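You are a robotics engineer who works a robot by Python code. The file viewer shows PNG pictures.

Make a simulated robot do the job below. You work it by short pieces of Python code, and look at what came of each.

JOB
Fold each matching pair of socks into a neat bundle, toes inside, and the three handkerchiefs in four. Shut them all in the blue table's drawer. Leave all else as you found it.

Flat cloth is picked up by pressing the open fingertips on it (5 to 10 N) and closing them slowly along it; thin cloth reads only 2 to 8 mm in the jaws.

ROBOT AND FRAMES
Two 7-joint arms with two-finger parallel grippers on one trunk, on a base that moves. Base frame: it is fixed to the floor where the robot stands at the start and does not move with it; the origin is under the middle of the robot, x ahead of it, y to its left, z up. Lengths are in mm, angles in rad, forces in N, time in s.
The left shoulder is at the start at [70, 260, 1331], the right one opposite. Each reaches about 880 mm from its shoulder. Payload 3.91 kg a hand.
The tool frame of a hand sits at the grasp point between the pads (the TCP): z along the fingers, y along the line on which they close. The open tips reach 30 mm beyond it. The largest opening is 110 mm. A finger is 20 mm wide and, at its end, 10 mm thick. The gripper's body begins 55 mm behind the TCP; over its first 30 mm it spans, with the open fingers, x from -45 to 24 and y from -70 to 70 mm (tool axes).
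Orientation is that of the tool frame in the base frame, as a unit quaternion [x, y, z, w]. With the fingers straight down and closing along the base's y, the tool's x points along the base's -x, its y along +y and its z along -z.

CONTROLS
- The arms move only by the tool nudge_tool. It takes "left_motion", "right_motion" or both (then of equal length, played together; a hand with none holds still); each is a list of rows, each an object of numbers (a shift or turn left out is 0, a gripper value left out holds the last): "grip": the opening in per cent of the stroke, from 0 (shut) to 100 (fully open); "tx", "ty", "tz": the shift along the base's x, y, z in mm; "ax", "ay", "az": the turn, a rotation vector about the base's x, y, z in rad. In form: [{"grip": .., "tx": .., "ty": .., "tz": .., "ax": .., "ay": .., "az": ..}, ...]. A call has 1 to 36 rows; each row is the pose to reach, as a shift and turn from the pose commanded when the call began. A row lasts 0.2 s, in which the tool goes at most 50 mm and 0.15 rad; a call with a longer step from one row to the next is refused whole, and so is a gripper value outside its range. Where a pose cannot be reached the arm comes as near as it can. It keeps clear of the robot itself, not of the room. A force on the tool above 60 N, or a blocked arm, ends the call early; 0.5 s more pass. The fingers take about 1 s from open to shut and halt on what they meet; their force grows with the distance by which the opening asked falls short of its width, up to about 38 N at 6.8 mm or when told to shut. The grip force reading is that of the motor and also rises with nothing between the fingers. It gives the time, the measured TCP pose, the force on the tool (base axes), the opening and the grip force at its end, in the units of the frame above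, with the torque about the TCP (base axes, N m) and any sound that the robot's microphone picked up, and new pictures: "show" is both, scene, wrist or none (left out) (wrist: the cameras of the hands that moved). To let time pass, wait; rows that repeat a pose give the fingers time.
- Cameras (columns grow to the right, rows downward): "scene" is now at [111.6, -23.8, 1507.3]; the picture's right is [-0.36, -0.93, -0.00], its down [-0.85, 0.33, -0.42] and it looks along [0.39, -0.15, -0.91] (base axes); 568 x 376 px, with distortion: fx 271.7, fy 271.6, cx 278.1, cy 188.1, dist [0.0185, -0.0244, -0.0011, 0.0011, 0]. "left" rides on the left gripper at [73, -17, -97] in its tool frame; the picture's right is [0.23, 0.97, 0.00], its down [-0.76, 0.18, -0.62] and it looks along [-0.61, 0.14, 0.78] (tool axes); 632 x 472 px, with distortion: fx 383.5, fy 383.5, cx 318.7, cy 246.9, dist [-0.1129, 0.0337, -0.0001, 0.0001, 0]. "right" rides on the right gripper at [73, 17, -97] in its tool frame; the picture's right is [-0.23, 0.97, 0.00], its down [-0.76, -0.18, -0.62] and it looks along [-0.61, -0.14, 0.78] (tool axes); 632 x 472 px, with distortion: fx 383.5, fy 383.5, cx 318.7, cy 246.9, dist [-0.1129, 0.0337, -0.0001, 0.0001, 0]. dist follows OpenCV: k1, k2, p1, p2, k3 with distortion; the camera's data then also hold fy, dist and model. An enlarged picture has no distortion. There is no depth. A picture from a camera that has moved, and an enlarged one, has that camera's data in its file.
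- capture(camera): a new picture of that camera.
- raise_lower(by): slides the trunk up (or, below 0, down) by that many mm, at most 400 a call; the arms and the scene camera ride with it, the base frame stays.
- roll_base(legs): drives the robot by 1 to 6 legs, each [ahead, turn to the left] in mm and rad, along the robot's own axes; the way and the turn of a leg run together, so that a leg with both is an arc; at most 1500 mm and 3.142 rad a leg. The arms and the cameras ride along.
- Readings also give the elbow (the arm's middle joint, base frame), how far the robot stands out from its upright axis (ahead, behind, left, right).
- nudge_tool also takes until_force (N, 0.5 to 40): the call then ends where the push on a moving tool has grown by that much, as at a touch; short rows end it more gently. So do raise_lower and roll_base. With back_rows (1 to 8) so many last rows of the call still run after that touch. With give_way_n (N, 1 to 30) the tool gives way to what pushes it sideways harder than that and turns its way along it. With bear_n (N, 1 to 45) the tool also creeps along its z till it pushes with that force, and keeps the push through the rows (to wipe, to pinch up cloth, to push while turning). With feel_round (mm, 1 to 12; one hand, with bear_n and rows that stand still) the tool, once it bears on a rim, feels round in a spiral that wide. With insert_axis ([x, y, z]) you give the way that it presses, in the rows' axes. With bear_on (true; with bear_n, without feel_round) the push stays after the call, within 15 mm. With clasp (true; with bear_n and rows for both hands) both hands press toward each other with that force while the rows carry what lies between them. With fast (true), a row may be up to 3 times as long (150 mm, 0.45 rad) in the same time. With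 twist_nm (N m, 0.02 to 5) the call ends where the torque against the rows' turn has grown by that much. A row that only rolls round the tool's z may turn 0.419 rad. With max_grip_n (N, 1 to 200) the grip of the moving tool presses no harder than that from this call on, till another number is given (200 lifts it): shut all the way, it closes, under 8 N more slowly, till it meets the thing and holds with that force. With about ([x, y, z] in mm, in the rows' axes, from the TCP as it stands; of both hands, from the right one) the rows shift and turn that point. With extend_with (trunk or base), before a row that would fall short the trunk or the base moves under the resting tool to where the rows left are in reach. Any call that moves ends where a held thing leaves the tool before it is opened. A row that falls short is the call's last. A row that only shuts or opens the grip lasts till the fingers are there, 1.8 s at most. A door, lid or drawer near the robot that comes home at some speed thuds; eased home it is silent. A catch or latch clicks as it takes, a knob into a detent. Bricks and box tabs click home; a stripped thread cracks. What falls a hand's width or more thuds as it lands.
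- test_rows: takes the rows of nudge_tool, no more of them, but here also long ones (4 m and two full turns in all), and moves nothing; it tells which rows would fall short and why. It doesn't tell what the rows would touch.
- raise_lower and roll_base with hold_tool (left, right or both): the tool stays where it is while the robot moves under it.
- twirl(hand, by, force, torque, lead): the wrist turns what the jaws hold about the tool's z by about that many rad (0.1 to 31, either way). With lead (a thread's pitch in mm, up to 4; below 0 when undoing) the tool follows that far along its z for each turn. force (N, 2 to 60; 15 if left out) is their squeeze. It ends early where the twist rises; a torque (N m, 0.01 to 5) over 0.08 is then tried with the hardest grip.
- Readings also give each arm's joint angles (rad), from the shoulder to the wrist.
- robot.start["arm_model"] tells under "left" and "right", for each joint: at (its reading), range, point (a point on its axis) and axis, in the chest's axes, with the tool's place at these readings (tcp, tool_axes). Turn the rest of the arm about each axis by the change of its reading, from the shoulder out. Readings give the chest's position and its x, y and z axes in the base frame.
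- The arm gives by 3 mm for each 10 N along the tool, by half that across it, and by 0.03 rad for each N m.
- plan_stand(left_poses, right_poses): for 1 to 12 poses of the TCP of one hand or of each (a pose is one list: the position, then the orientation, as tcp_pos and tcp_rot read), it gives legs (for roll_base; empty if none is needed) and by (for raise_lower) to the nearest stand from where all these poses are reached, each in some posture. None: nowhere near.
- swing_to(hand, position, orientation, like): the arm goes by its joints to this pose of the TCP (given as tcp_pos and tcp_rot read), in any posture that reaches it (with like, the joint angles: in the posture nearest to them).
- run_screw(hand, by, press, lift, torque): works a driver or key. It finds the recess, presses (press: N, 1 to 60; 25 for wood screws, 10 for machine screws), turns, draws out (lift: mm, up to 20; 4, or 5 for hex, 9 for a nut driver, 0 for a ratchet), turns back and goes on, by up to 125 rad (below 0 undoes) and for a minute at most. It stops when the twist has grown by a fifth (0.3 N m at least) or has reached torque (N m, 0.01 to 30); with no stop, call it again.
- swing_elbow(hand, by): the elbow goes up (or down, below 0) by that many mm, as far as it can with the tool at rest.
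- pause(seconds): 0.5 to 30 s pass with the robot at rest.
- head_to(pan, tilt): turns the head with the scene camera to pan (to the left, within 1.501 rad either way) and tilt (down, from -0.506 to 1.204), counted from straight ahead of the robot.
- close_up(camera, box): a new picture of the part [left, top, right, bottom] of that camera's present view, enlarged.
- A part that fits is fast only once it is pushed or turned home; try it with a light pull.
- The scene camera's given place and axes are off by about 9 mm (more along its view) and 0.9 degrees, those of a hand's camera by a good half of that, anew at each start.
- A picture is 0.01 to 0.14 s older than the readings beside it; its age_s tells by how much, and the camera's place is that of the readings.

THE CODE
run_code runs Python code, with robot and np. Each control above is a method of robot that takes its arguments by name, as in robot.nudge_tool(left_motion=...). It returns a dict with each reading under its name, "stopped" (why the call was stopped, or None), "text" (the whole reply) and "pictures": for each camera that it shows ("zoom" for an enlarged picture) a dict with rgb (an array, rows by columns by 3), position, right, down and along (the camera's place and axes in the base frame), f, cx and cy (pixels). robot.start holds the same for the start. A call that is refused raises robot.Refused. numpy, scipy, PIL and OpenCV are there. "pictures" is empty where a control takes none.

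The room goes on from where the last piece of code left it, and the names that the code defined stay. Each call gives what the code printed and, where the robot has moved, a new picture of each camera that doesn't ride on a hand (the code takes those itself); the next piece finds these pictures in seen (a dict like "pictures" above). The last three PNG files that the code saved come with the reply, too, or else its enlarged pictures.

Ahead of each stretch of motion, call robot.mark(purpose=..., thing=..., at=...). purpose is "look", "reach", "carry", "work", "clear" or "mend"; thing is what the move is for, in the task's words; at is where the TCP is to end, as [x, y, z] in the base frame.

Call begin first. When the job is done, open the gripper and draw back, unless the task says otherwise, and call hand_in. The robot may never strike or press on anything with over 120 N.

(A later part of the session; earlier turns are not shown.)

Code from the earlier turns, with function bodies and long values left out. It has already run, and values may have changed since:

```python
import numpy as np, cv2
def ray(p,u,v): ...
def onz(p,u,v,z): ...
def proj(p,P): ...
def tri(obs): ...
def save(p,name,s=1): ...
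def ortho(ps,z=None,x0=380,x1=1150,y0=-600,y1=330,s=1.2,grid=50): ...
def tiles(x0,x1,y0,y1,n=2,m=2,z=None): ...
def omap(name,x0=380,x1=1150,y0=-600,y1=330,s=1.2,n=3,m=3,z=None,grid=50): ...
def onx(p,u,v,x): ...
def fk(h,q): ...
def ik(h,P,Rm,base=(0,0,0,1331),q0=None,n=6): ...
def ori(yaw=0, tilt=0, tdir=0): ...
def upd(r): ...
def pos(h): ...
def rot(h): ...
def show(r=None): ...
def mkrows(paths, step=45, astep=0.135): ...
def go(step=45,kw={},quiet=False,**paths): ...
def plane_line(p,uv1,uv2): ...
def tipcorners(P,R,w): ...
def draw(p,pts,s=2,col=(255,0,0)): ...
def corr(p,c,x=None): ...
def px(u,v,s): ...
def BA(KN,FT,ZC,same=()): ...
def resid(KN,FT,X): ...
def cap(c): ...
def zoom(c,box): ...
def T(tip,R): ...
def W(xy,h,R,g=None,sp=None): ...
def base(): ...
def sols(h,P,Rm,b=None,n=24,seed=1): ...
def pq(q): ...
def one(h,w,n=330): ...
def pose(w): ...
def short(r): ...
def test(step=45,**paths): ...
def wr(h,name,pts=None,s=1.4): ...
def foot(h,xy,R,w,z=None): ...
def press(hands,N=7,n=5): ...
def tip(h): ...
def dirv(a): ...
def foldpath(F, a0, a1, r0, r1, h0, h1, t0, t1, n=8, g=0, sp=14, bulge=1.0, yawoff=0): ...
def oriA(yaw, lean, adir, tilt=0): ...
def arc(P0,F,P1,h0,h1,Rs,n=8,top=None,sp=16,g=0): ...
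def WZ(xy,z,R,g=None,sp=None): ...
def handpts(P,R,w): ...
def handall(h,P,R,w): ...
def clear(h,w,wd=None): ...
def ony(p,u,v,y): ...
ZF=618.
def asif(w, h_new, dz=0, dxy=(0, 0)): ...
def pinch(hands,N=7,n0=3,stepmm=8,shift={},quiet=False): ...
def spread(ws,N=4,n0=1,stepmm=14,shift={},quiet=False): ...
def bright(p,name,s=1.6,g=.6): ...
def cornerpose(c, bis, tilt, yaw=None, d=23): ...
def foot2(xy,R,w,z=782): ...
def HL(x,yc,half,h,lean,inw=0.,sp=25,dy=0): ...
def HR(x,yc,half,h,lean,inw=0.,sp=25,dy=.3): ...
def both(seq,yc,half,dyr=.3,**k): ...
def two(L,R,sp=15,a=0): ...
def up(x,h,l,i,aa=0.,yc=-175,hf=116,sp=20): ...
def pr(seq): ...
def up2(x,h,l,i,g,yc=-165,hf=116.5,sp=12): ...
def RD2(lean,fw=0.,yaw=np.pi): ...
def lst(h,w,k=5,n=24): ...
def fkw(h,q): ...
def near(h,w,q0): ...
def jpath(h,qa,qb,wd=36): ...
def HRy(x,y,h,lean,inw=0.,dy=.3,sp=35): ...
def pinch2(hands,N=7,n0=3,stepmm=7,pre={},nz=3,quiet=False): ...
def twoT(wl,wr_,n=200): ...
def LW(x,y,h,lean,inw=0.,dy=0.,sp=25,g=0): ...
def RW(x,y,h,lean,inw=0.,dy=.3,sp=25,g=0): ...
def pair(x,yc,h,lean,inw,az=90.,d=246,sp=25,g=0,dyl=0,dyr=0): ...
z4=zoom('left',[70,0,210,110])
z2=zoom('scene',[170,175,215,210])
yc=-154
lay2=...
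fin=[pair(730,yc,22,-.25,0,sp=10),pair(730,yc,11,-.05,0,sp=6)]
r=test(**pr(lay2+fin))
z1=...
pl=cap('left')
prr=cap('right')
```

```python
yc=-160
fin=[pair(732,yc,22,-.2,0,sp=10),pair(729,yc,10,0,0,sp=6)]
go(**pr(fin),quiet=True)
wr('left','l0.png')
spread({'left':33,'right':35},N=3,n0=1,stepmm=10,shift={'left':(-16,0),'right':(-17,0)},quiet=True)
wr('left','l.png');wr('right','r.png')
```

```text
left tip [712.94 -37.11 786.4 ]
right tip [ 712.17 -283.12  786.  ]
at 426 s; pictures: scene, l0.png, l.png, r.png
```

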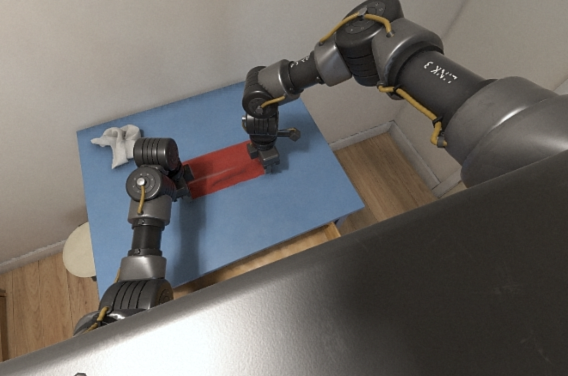

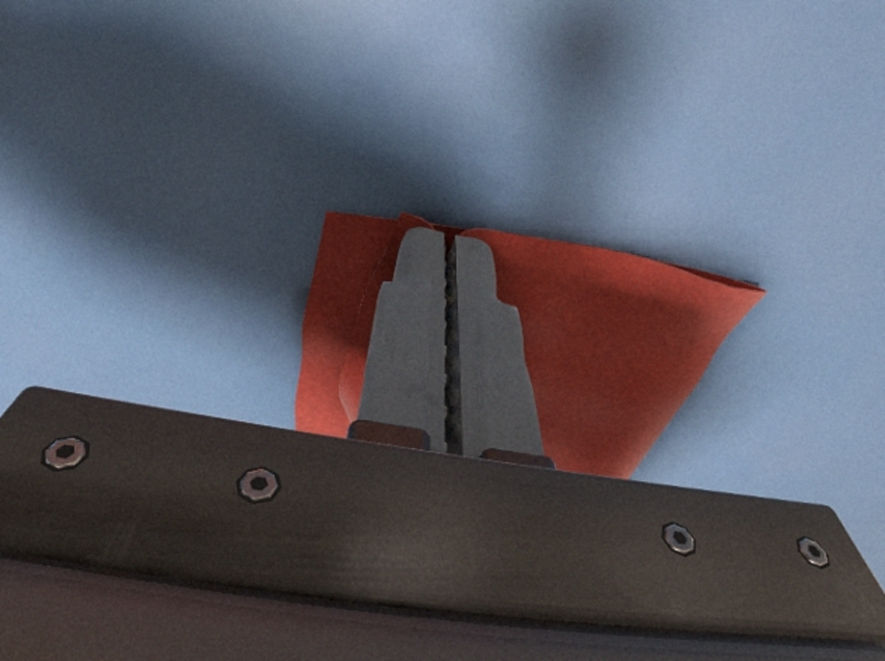

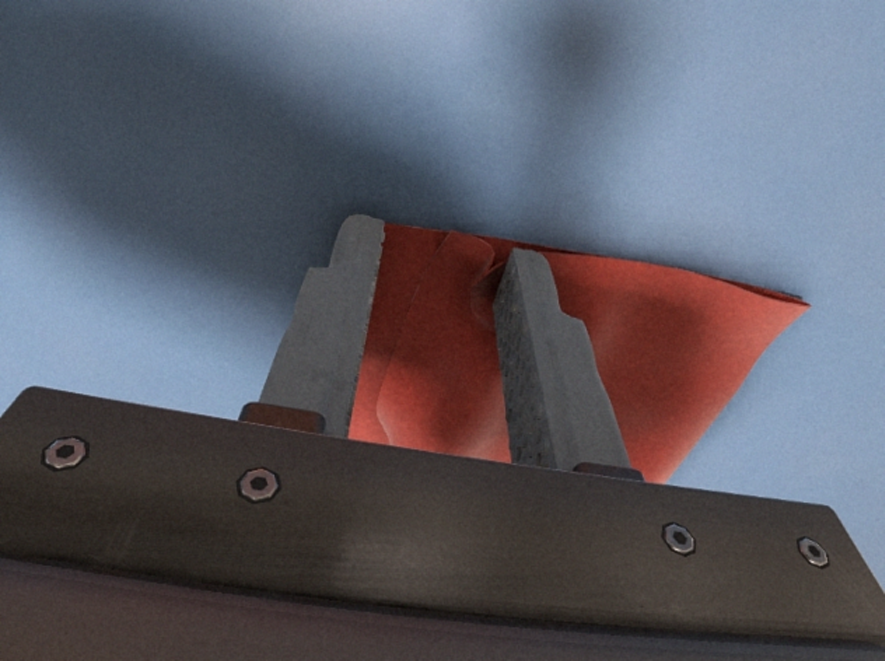

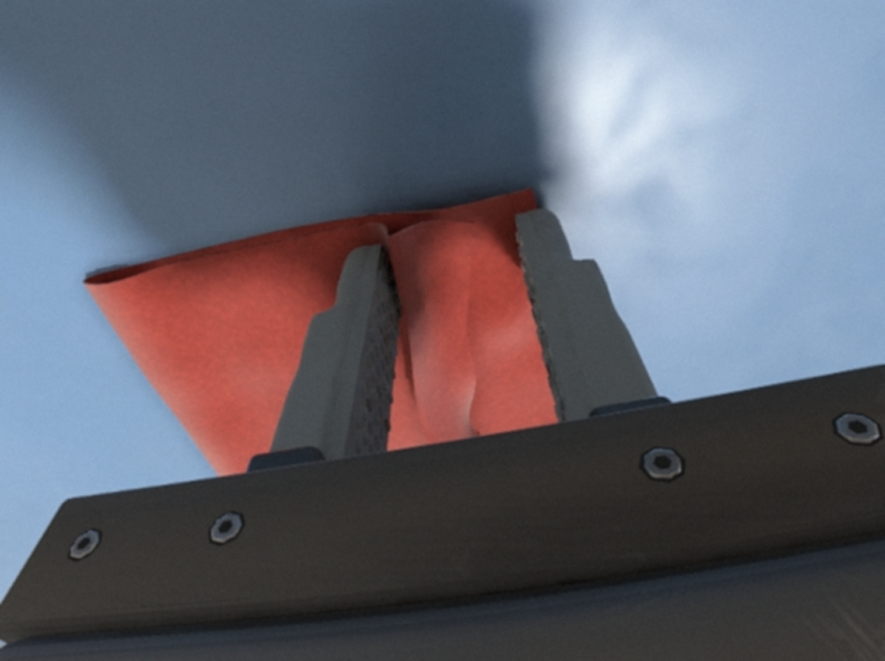

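```python
def pr2(x,yc,h,g,lean=0,sp=8): return pair(x,yc,h,lean,0,sp=sp,g=g)
st=[pr2(700,yc,8.5,34,sp=6),pr2(684,yc,9,34,sp=8),pr2(678,yc,45,34,.05,sp=18)]
robot.mark(purpose='clear',thing='red handkerchief',at=[float(a) for a in st[-1][0][0]])
go(**pr(st),quiet=True)
z1=zoom('scene',[150,120,300,230]);bright(z1,'z.png',1.8,.8)
wr('left','l.png');wr('right','r.png')
```

```text
at 428 s; pictures: scene, z.png, l.png, r.png
```

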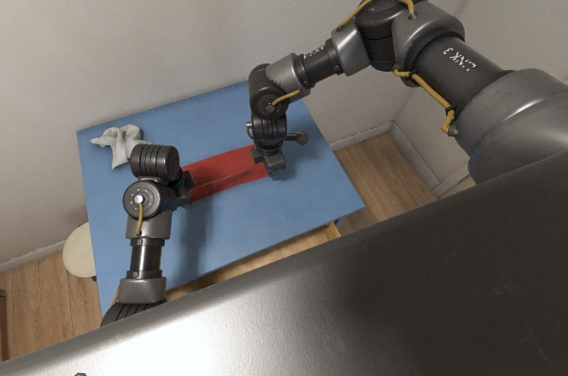

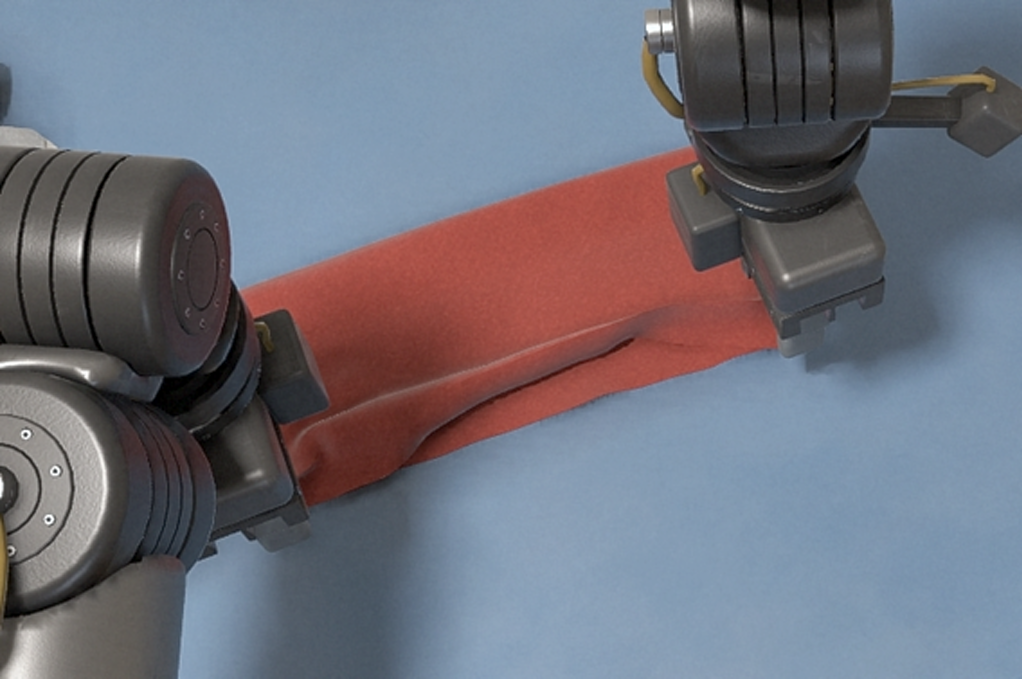

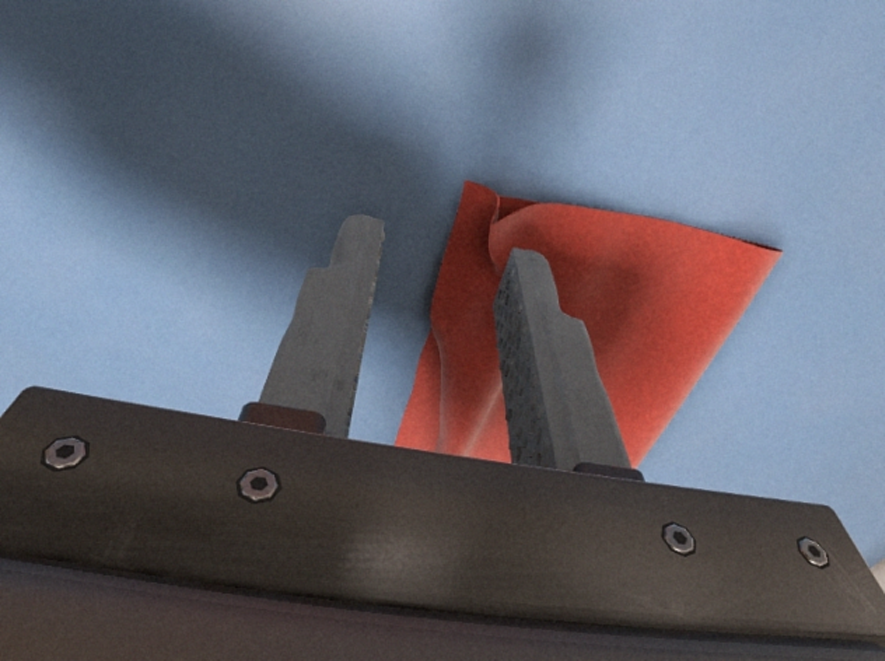

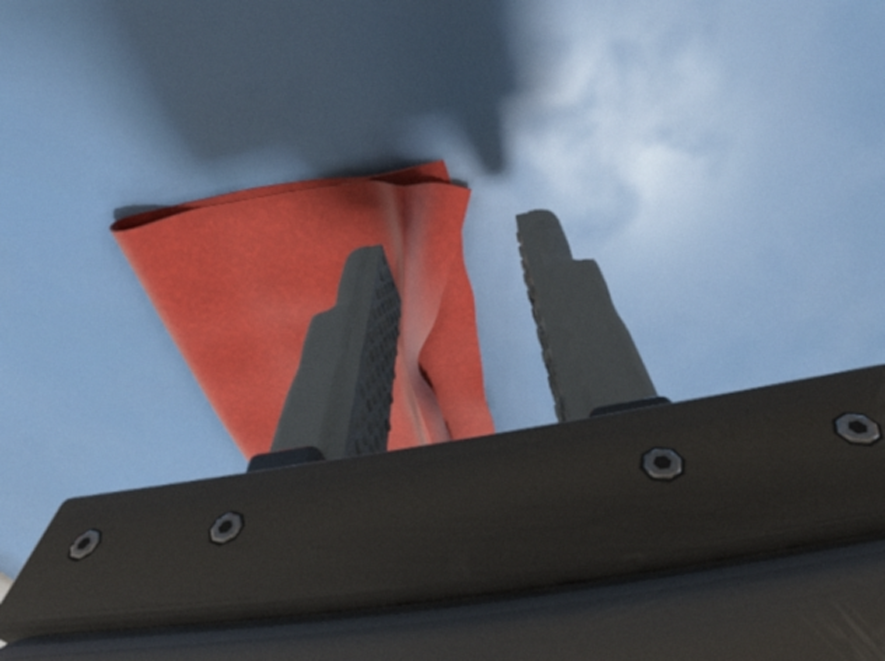

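```python
z2=zoom('scene',[185,160,265,205]);bright(z2,'z.png',1.9,.65)
z3=zoom('right',[250,170,400,330]);bright(z3,'r.png',1.4,.65)
save(ortho([z1],783,640,900,-340,40,2.6,25),'o.png')
```

```text
at 428 s; pictures: z.png, r.png, o.png
```

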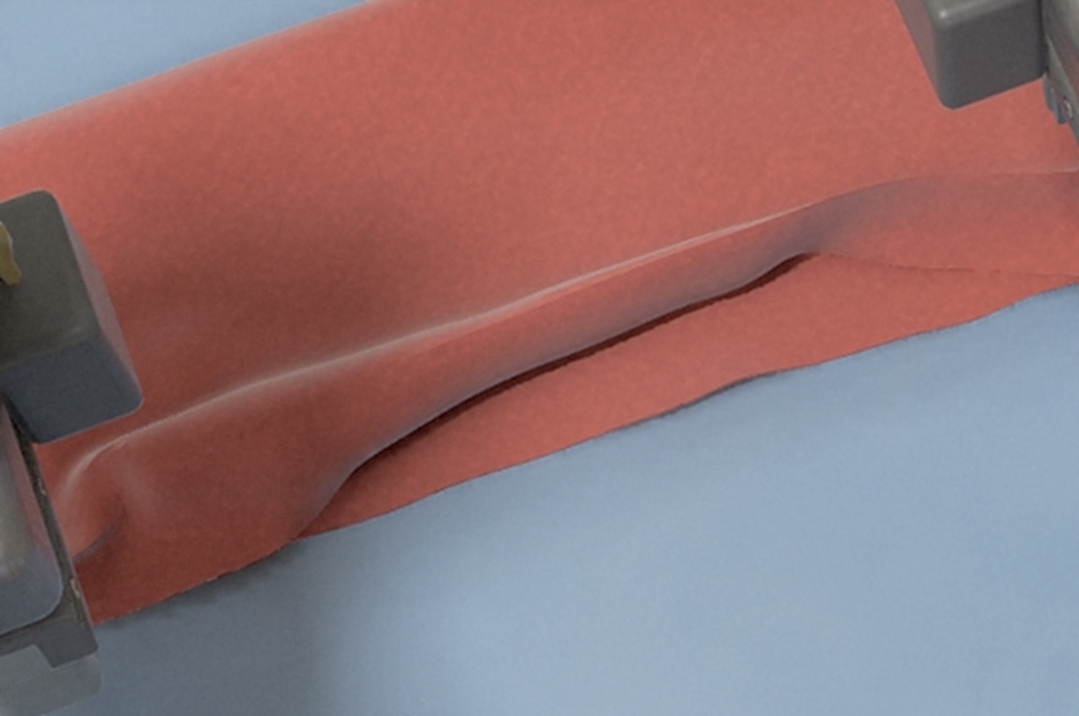

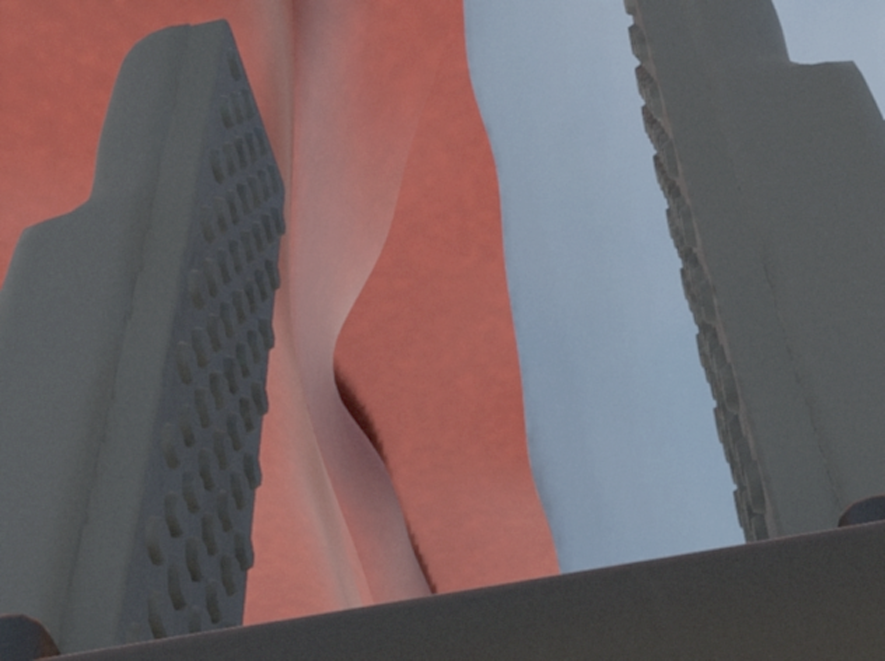

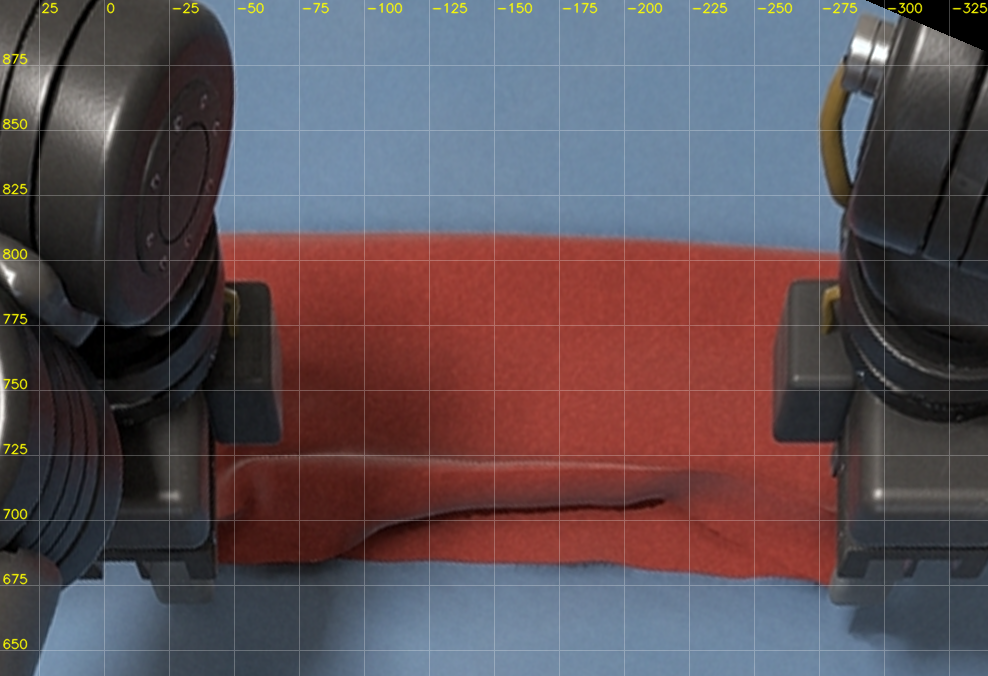

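```python
RM=ori(np.pi,0,0);gM=np.array([746.,-164])
Lh=[W([700,0],95,ori(-1.1,.15,-.6),36,35),W([770,70],135,ori(-.3,.4,-.2),38,35)]
Rh=[W([705,-245],70,ori(2.2,0,0),40,35),W(gM,52,RM,42,30)]
r=test(left=Lh,right=Rh);print(one('right',W(gM,6,RM)))
if 'every row' in r['text']:
    robot.mark(purpose='reach',thing='red handkerchief (middle, for the second fold)',at=[float(a) for a in W(gM,5,RM)[0]])
    go(left=Lh,right=Rh)
    z1=zoom('scene',[150,120,300,230]);prr=wr('right','r.png',foot2(gM,RM,42));pl=wr('left','l.png')
    save(ortho([z1],783,640,900,-340,40,2.6,25),'o.png')
```

```text
12 rows: left hand would fall short: row 11, 12 (row 11: the arm would meet the robot's body; short by 14.0 mm and 0.105 rad; another posture of the arm reaches the last pose; )
every row is in reach
at 428 s; pictures: scene
```

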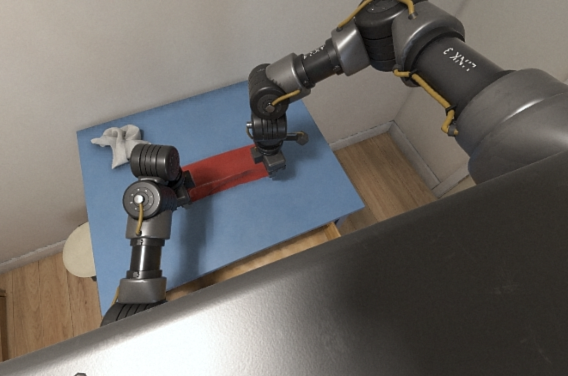

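```python
for xy,h,yw,tl in [((790,110),130,-.3,.4),((800,120),120,-.5,.45),((820,90),110,-.3,.5),((830,60),100,-.2,.5),((850,50),90,0,.5),((915,30),8,0,.5),((915,30),8,-.3,.5),((915,30),8,.3,.5)]:
    w=W(xy,h,ori(yw,tl,yw),38,35)
    print(xy,h,yw,tl,end=': ');test(left=[W([715,20],95,ori(-1.1,.15,-.6),36,35),W([790,90],110,ori(-.6,.4,-.4),36,35),w])
```

```text
(790, 110) 130 -0.3 0.4: 12 rows: every row is in reach
(800, 120) 120 -0.5 0.45: 10 rows: every row is in reach
(820, 90) 110 -0.3 0.5: 12 rows: every row is in reach
(830, 60) 100 -0.2 0.5: 12 rows: every row is in reach
(850, 50) 90 0 0.5: 14 rows: every row is in reach
(915, 30) 8 0 0.5: 14 rows: every row is in reach
(915, 30) 8 -0.3 0.5: 14 rows: every row is in reach
(915, 30) 8 0.3 0.5: 16 rows: every row is in reach
at 428 s; pictures: scene
```

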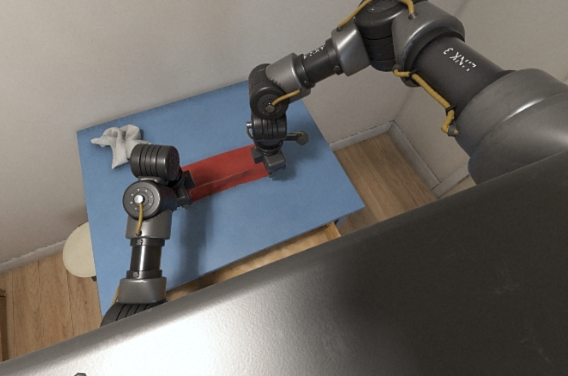

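```python
Lh=[W([730,30],95,ori(-1.05,.2,-.6),36,35),W([850,85],125,ori(-.35,.42,-.35),38,35)]
r=test(left=Lh,right=Rh)
if 'every row' in r['text']:
    robot.mark(purpose='reach',thing='red handkerchief (middle, for the second fold)',at=[float(a) for a in W(gM,5,RM)[0]])
    go(left=Lh,right=Rh)
    z1=zoom('scene',[150,120,300,230]);prr=wr('right','r.png',foot2(gM,RM,42));pl=wr('left','l.png')
    save(ortho([z1,prr],783,640,900,-340,40,2.6,25),'o.png')
```

```text
12 rows: every row is in reach
left [838.6  89.3 929.8] z [0.39, -0.14, -0.91] y [0.34, 0.94, 0.0] F [-0.2 -0.6  0.2] w 36.4 gf 0.0 q [0.45, -0.1, 0.09, 1.57, 0.32, -1.61, -0.68]
right [ 746.1 -163.4  858.5] z [-0.0, -0.0, -1.0] y [0.0, -1.0, 0.0] F [ 0.6 -0.4  0. ] w 40.6 gf 0.1 q [1.41, -0.17, -2.23, 1.02, -0.95, 0.17, -0.33]
base [202.8, -124.4, -0.052] chest [201.7, -127.7, 1330.0] t 431.3
at 431 s; pictures: scene, r.png, l.png, o.png
```

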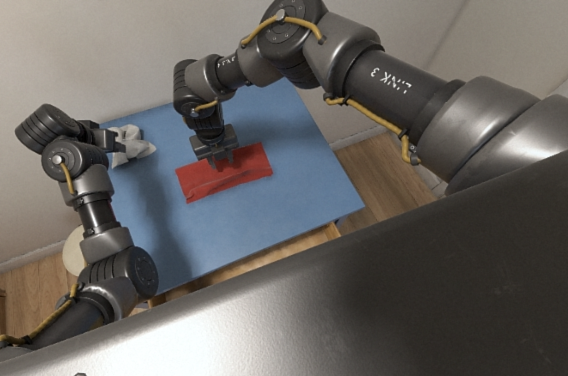

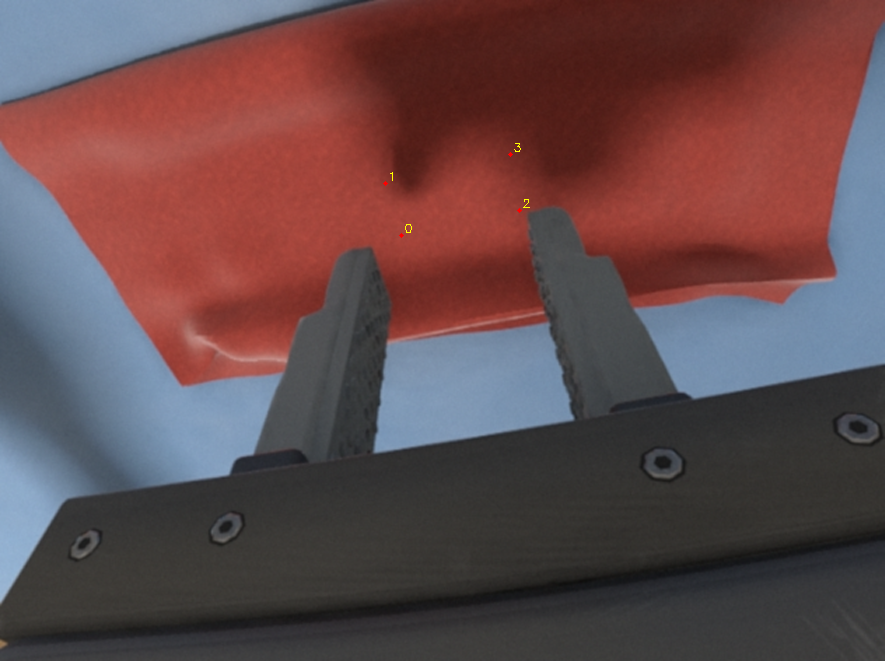

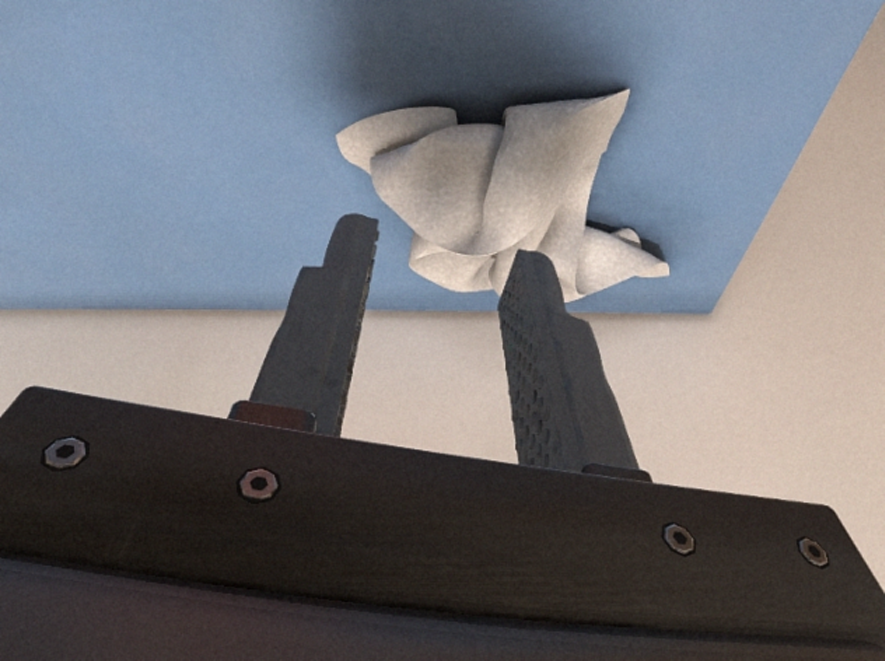

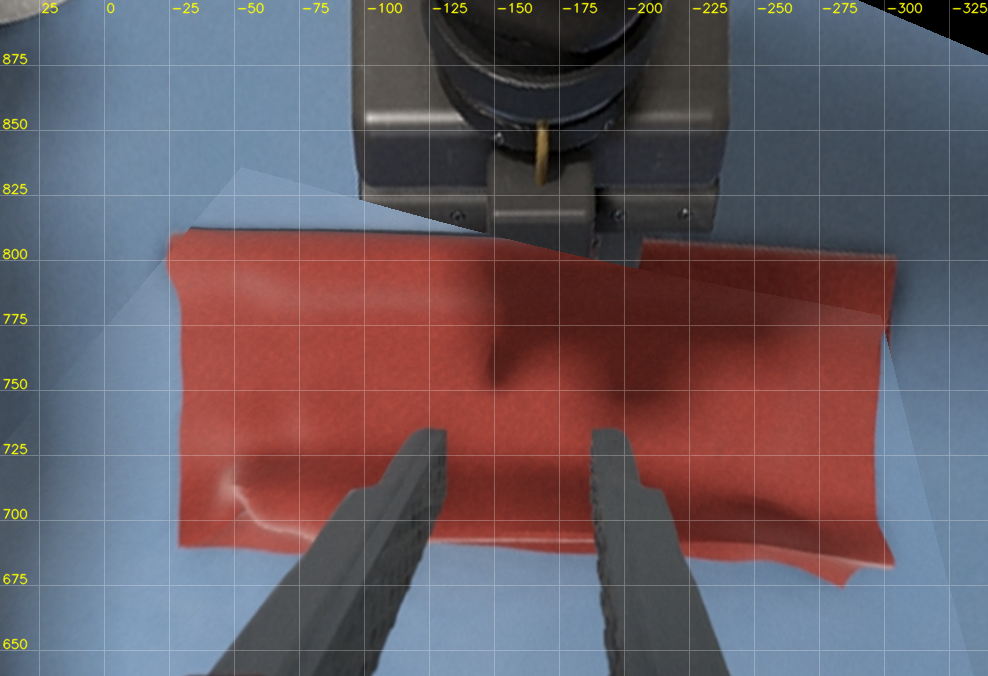

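```python
RM=ori(np.pi-.03,0,0);gM=np.array([748.,-164])
go(right=[W(gM,22,RM,42,20),W(gM,10,RM,42,12)],quiet=True)
robot.mark(purpose='work',thing='red handkerchief (second fold: lift by its middle)',at=[748,-164,940])
pinch2(['right'],N=8)
wr('right','r.png')
z1=zoom('scene',[165,135,285,220]);bright(z1,'z.png',1.5,.8)
```

```text
left [837.7  89.4 930.1] z [0.39, -0.14, -0.91] y [0.34, 0.94, 0.0] F [-0.7 -0.5  0. ] w 36.4 gf 0.1 q [0.45, -0.1, 0.09, 1.56, 0.32, -1.61, -0.68]
right [ 748.3 -163.9  811.8] z [0.0, 0.0, -1.0] y [-0.03, -1.0, -0.0] F [0.4 0.2 8. ] w 2.4 gf 4.8 q [1.28, -0.21, -2.22, 0.81, -0.94, 0.16, -0.43]
base [202.8, -124.4, -0.052] chest [200.7, -127.6, 1330.7] t 441.0
right tip [ 748.36 -163.78  781.8 ] w 2.4 gf 4.8
at 441 s; pictures: scene, r.png, z.png
```

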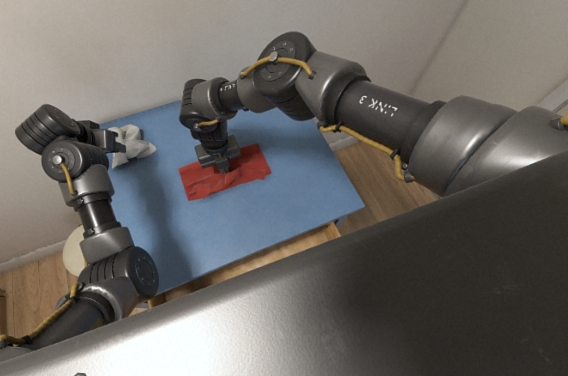

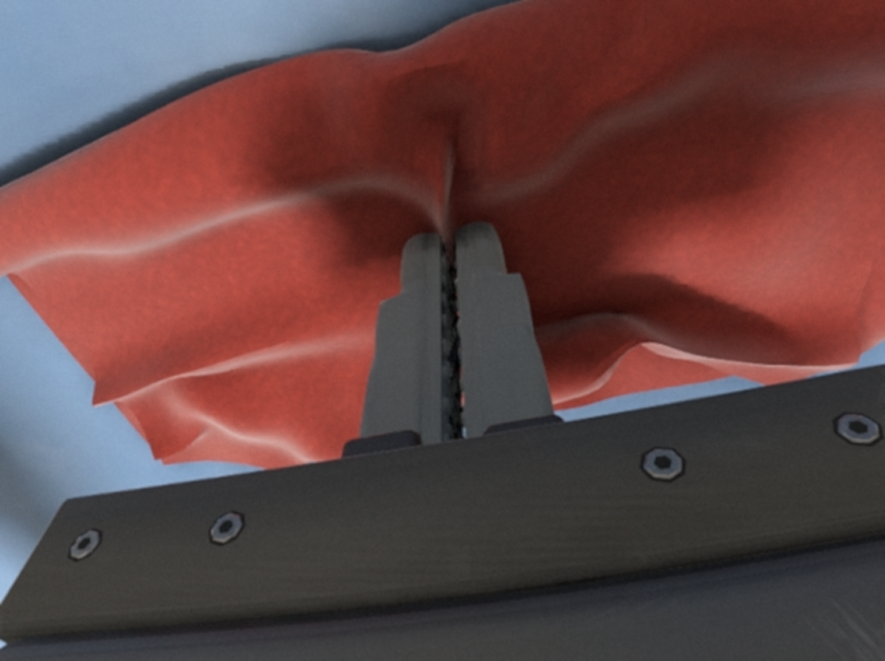

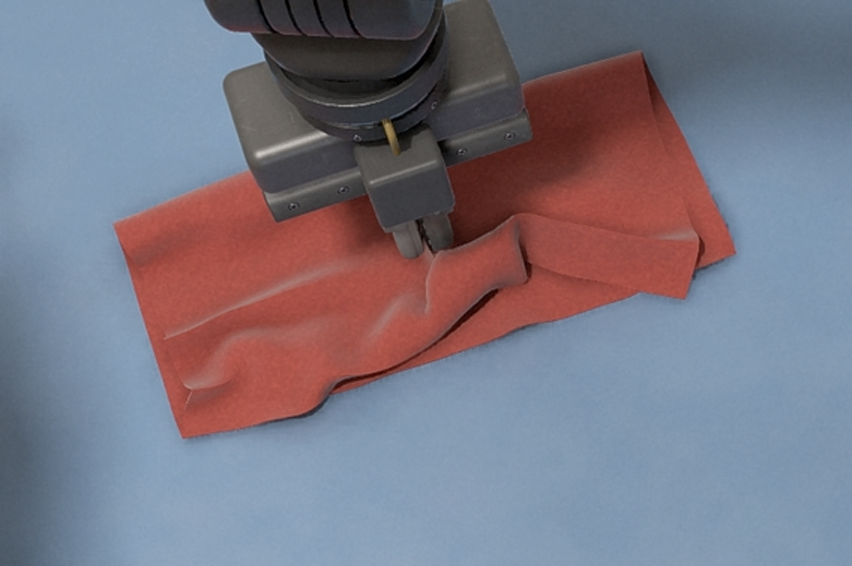

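```python
xq=367
for y0,ln in [(-85,-.45),(-100,-.45),(-85,-.6),(-100,-.6)]:
    car=[W(gM,60,RM,0,25),W(gM,135,RD2(-.3,0),0,30),W([560,-150],138,RD2(-.45,.1),0,35),W([440,y0-20],124,RD2(ln,.15),0,30),WZ([xq+10,y0],815,RD2(ln,.1),0,28),WZ([xq,y0],ZF+128,RD2(ln),0,22)]
    lay=[WZ([xq,y0-8],ZF+106,RD2(ln),0,12),WZ([xq,y0-39],ZF+78,RD2(ln),0,14),WZ([xq,y0-80],ZF+44,RD2(ln),0,14),WZ([xq,y0-116],ZF+15,RD2(ln),0,12)]
    print(y0,ln,end=': ');r=test(right=car+lay)
```

```text
-85 -0.45: 38 rows: every row is in reach
-100 -0.45: 38 rows: every row is in reach
-85 -0.6: 38 rows: every row is in reach
-100 -0.6: 38 rows: every row is in reach
at 441 s; pictures: scene
```

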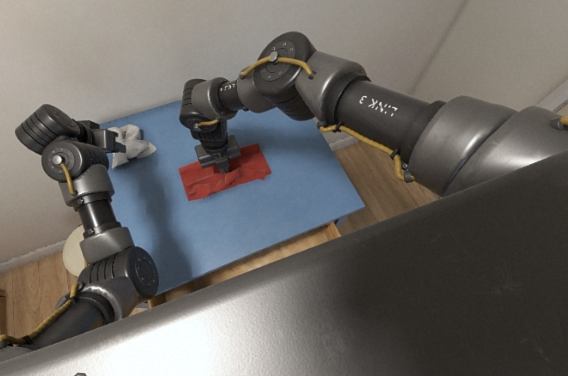

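```python
robot.mark(purpose='mend',thing='red handkerchief (only the top layer was caught)',at=[748,-164,812])
spread({'right':44},N=7,n0=1,stepmm=8,quiet=True)
wr('right','r.png')
z1=zoom('scene',[165,135,285,220]);bright(z1,'z.png',1.5,.8)
```

```text
right tip [ 747.98 -163.04  781.9 ]
at 444 s; pictures: scene, r.png, z.png
```

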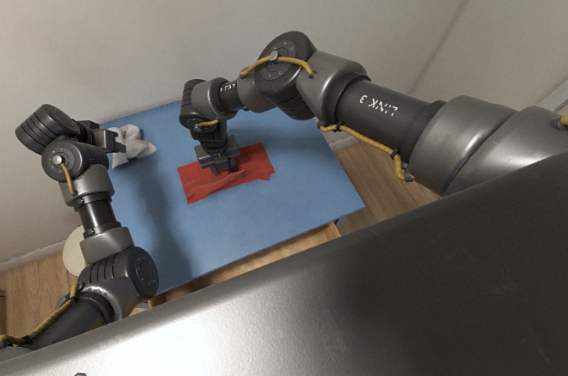

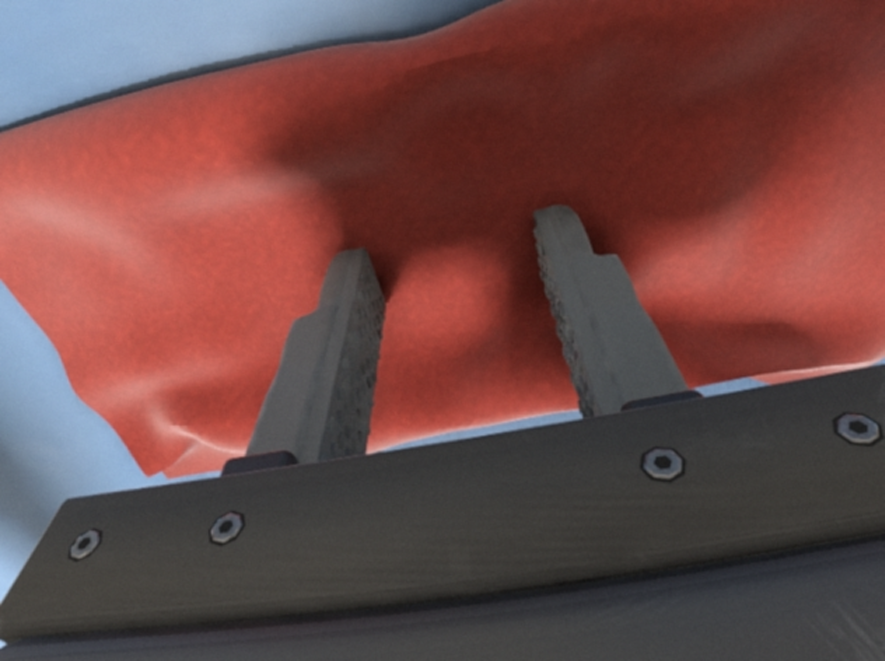

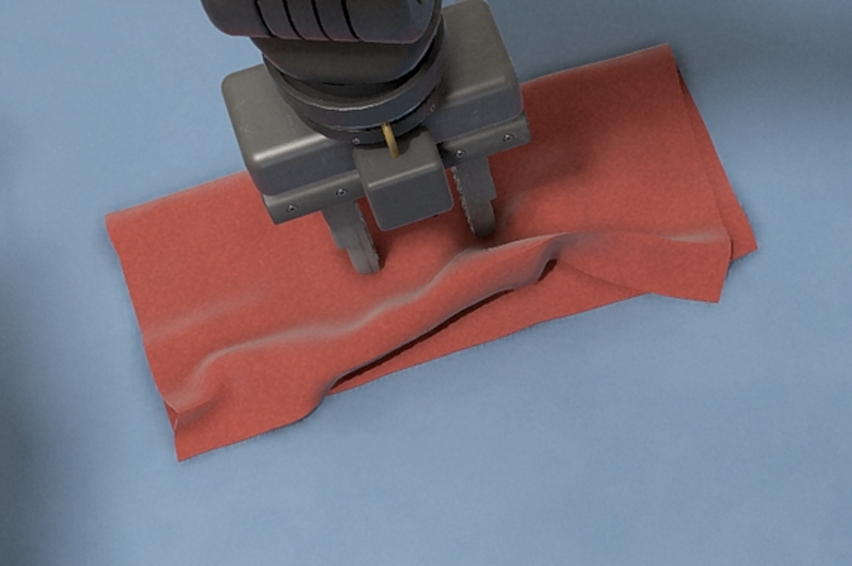

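```python
save(ortho([z1],783,640,860,-340,20,2.8,25),'o.png')
r=robot.pause(seconds=.5);print(r['right_mean force'],r['right_grip_width'])
```

```text
[0.85, 0.68, 5.56] 44.0
at 445 s; pictures: scene, o.png
```

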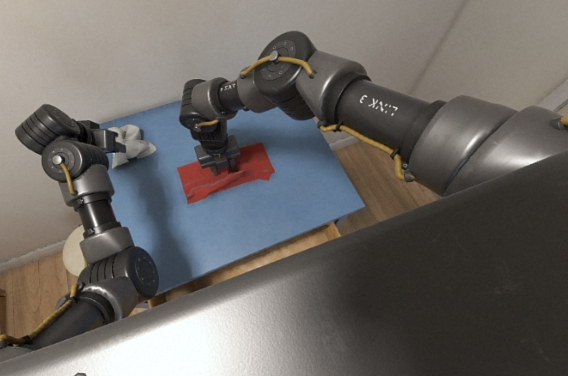

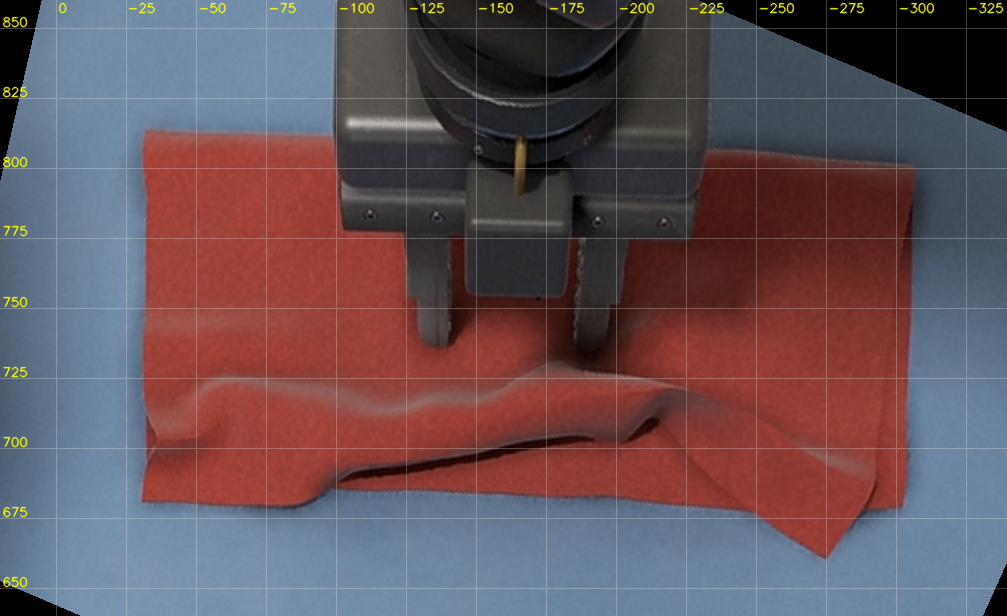

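```python
gM=np.array([746.,-168])
go(right=[W([747,-165],16,RM,48,8),W(gM,16,RM,72,2),W(gM,9,RM,72,5)],quiet=True)
pinch2(['right'],N=11,n0=3,stepmm=7)
wr('right','r.png')
z1=zoom('scene',[165,135,285,220]);bright(z1,'z.png',1.5,.8)
```

```text
left [837.2  89.4 930.5] z [0.39, -0.14, -0.91] y [0.34, 0.94, 0.0] F [-0.6 -0.4  0.4] w 36.4 gf 0.0 q [0.45, -0.1, 0.09, 1.56, 0.32, -1.61, -0.68]
right [ 745.9 -168.7  811.9] z [0.0, 0.0, -1.0] y [-0.03, -1.0, -0.0] F [ 1.3 -0.1 11.7] w 3.1 gf 8.4 q [1.28, -0.19, -2.2, 0.83, -0.95, 0.14, -0.42]
base [202.8, -124.4, -0.052] chest [200.0, -127.6, 1330.7] t 456.6
right tip [ 745.96 -168.64  781.9 ] w 3.1 gf 8.4
at 457 s; pictures: scene, r.png, z.png
```

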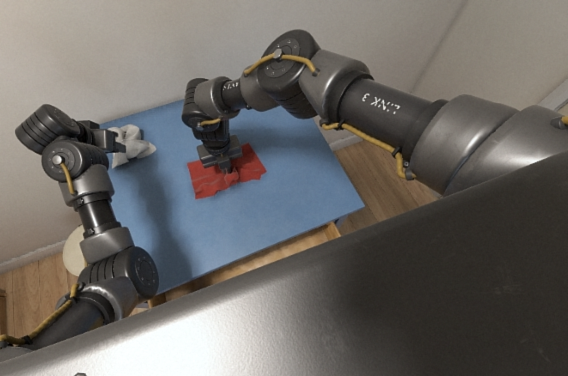

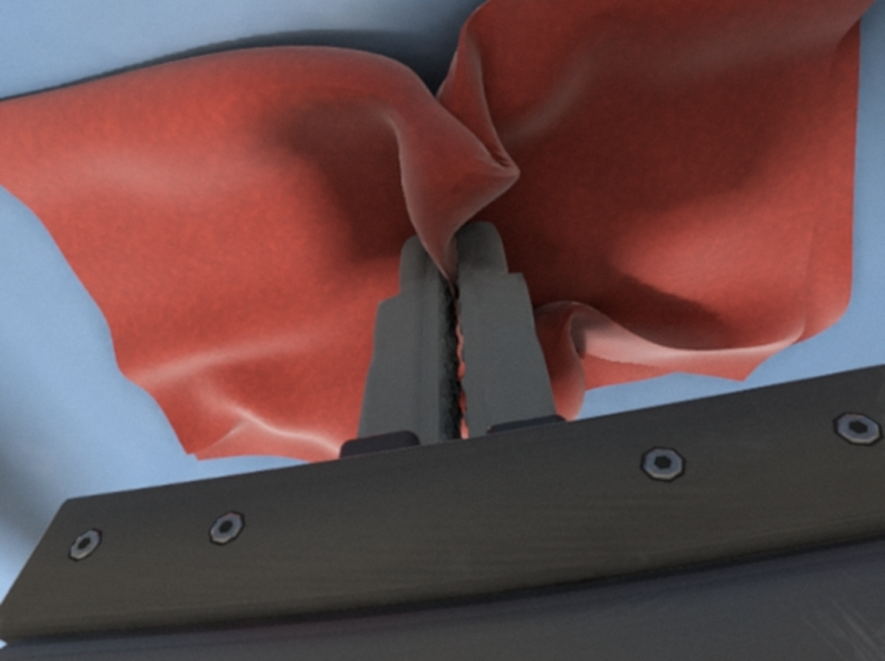

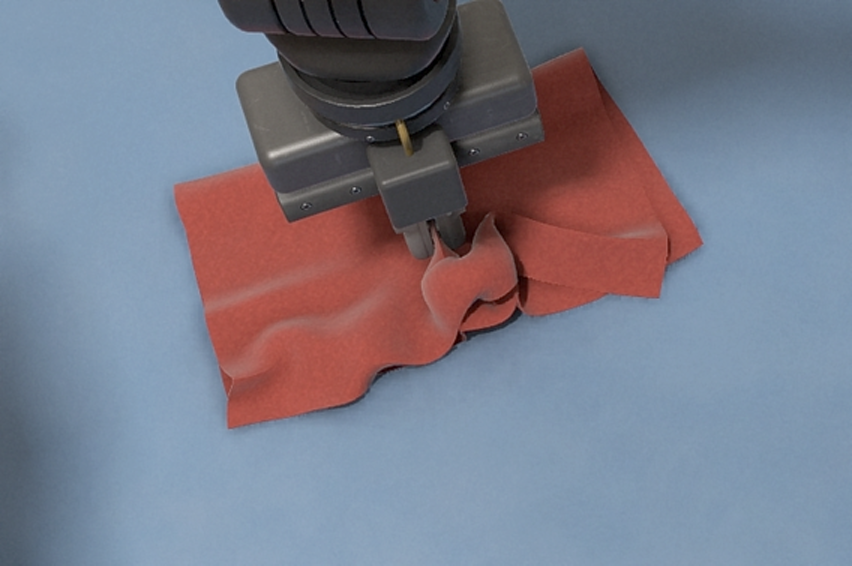

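```python
robot.mark(purpose='work',thing='red handkerchief (second fold: lift by its middle)',at=[720,-165,925])
up_=[W(gM,55,RM,0,20),W([722,-163],122,RD2(-.15,0),0,25)]
r=test(right=up_)
go(right=up_)
wr('right','r.png')
z1=zoom('scene',[175,135,275,215]);bright(z1,'z.png',1.5,.8)
```

```text
6 rows: every row is in reach
left [838.4  89.1 929.4] z [0.38, -0.14, -0.91] y [0.34, 0.94, -0.0] F [-0.2 -0.3  0.3] w 36.4 gf 0.2 q [0.45, -0.1, 0.09, 1.56, 0.32, -1.61, -0.68]
right [ 722.2 -168.8  923.3] z [-0.0, 0.15, -0.99] y [-0.0, -0.99, -0.15] F [ 0.8 -0.3  0. ] w 2.7 gf 7.2 q [1.48, 0.06, -1.98, 1.39, -1.0, 0.03, -0.27]
base [202.8, -124.4, -0.052] chest [201.7, -127.8, 1330.6] t 458.9
at 459 s; pictures: scene, r.png, z.png
```

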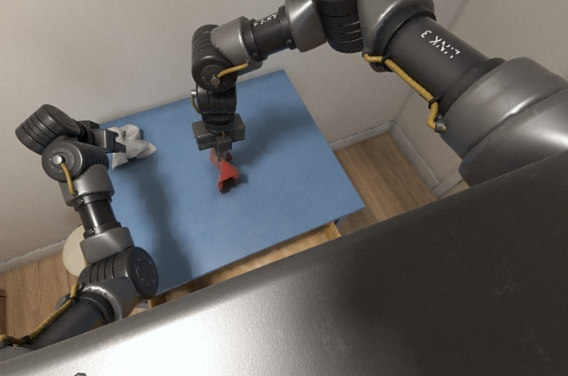

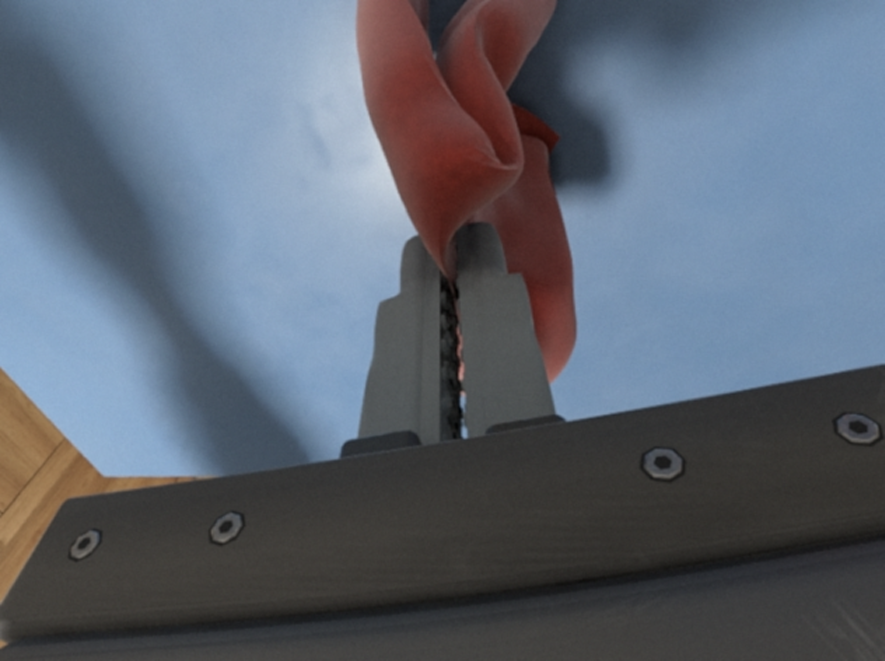

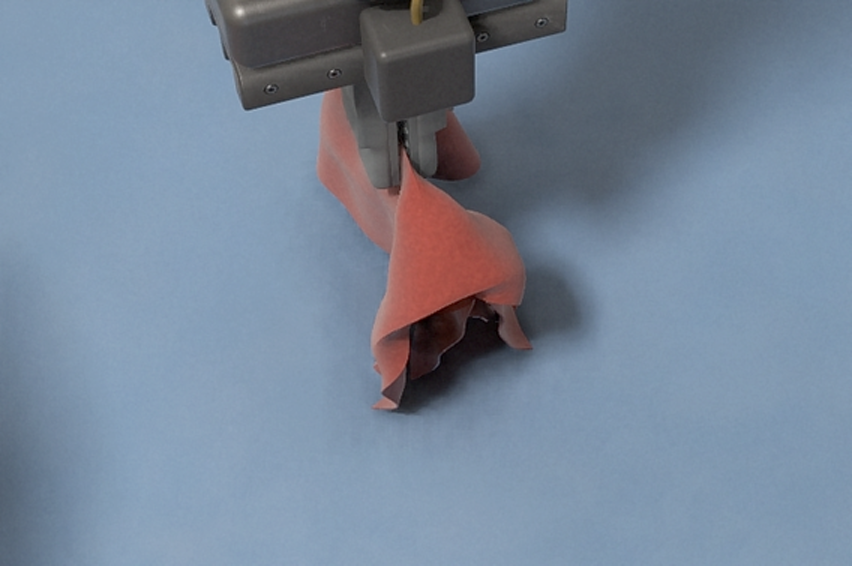

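```python
z1=zoom('scene',[205,150,255,200]);bright(z1,'z.png',1.8,.5)
z2=zoom('right',[230,0,440,180]);bright(z2,'r.png',1.4,.6)
```

```text
at 459 s; pictures: z.png, r.png
```

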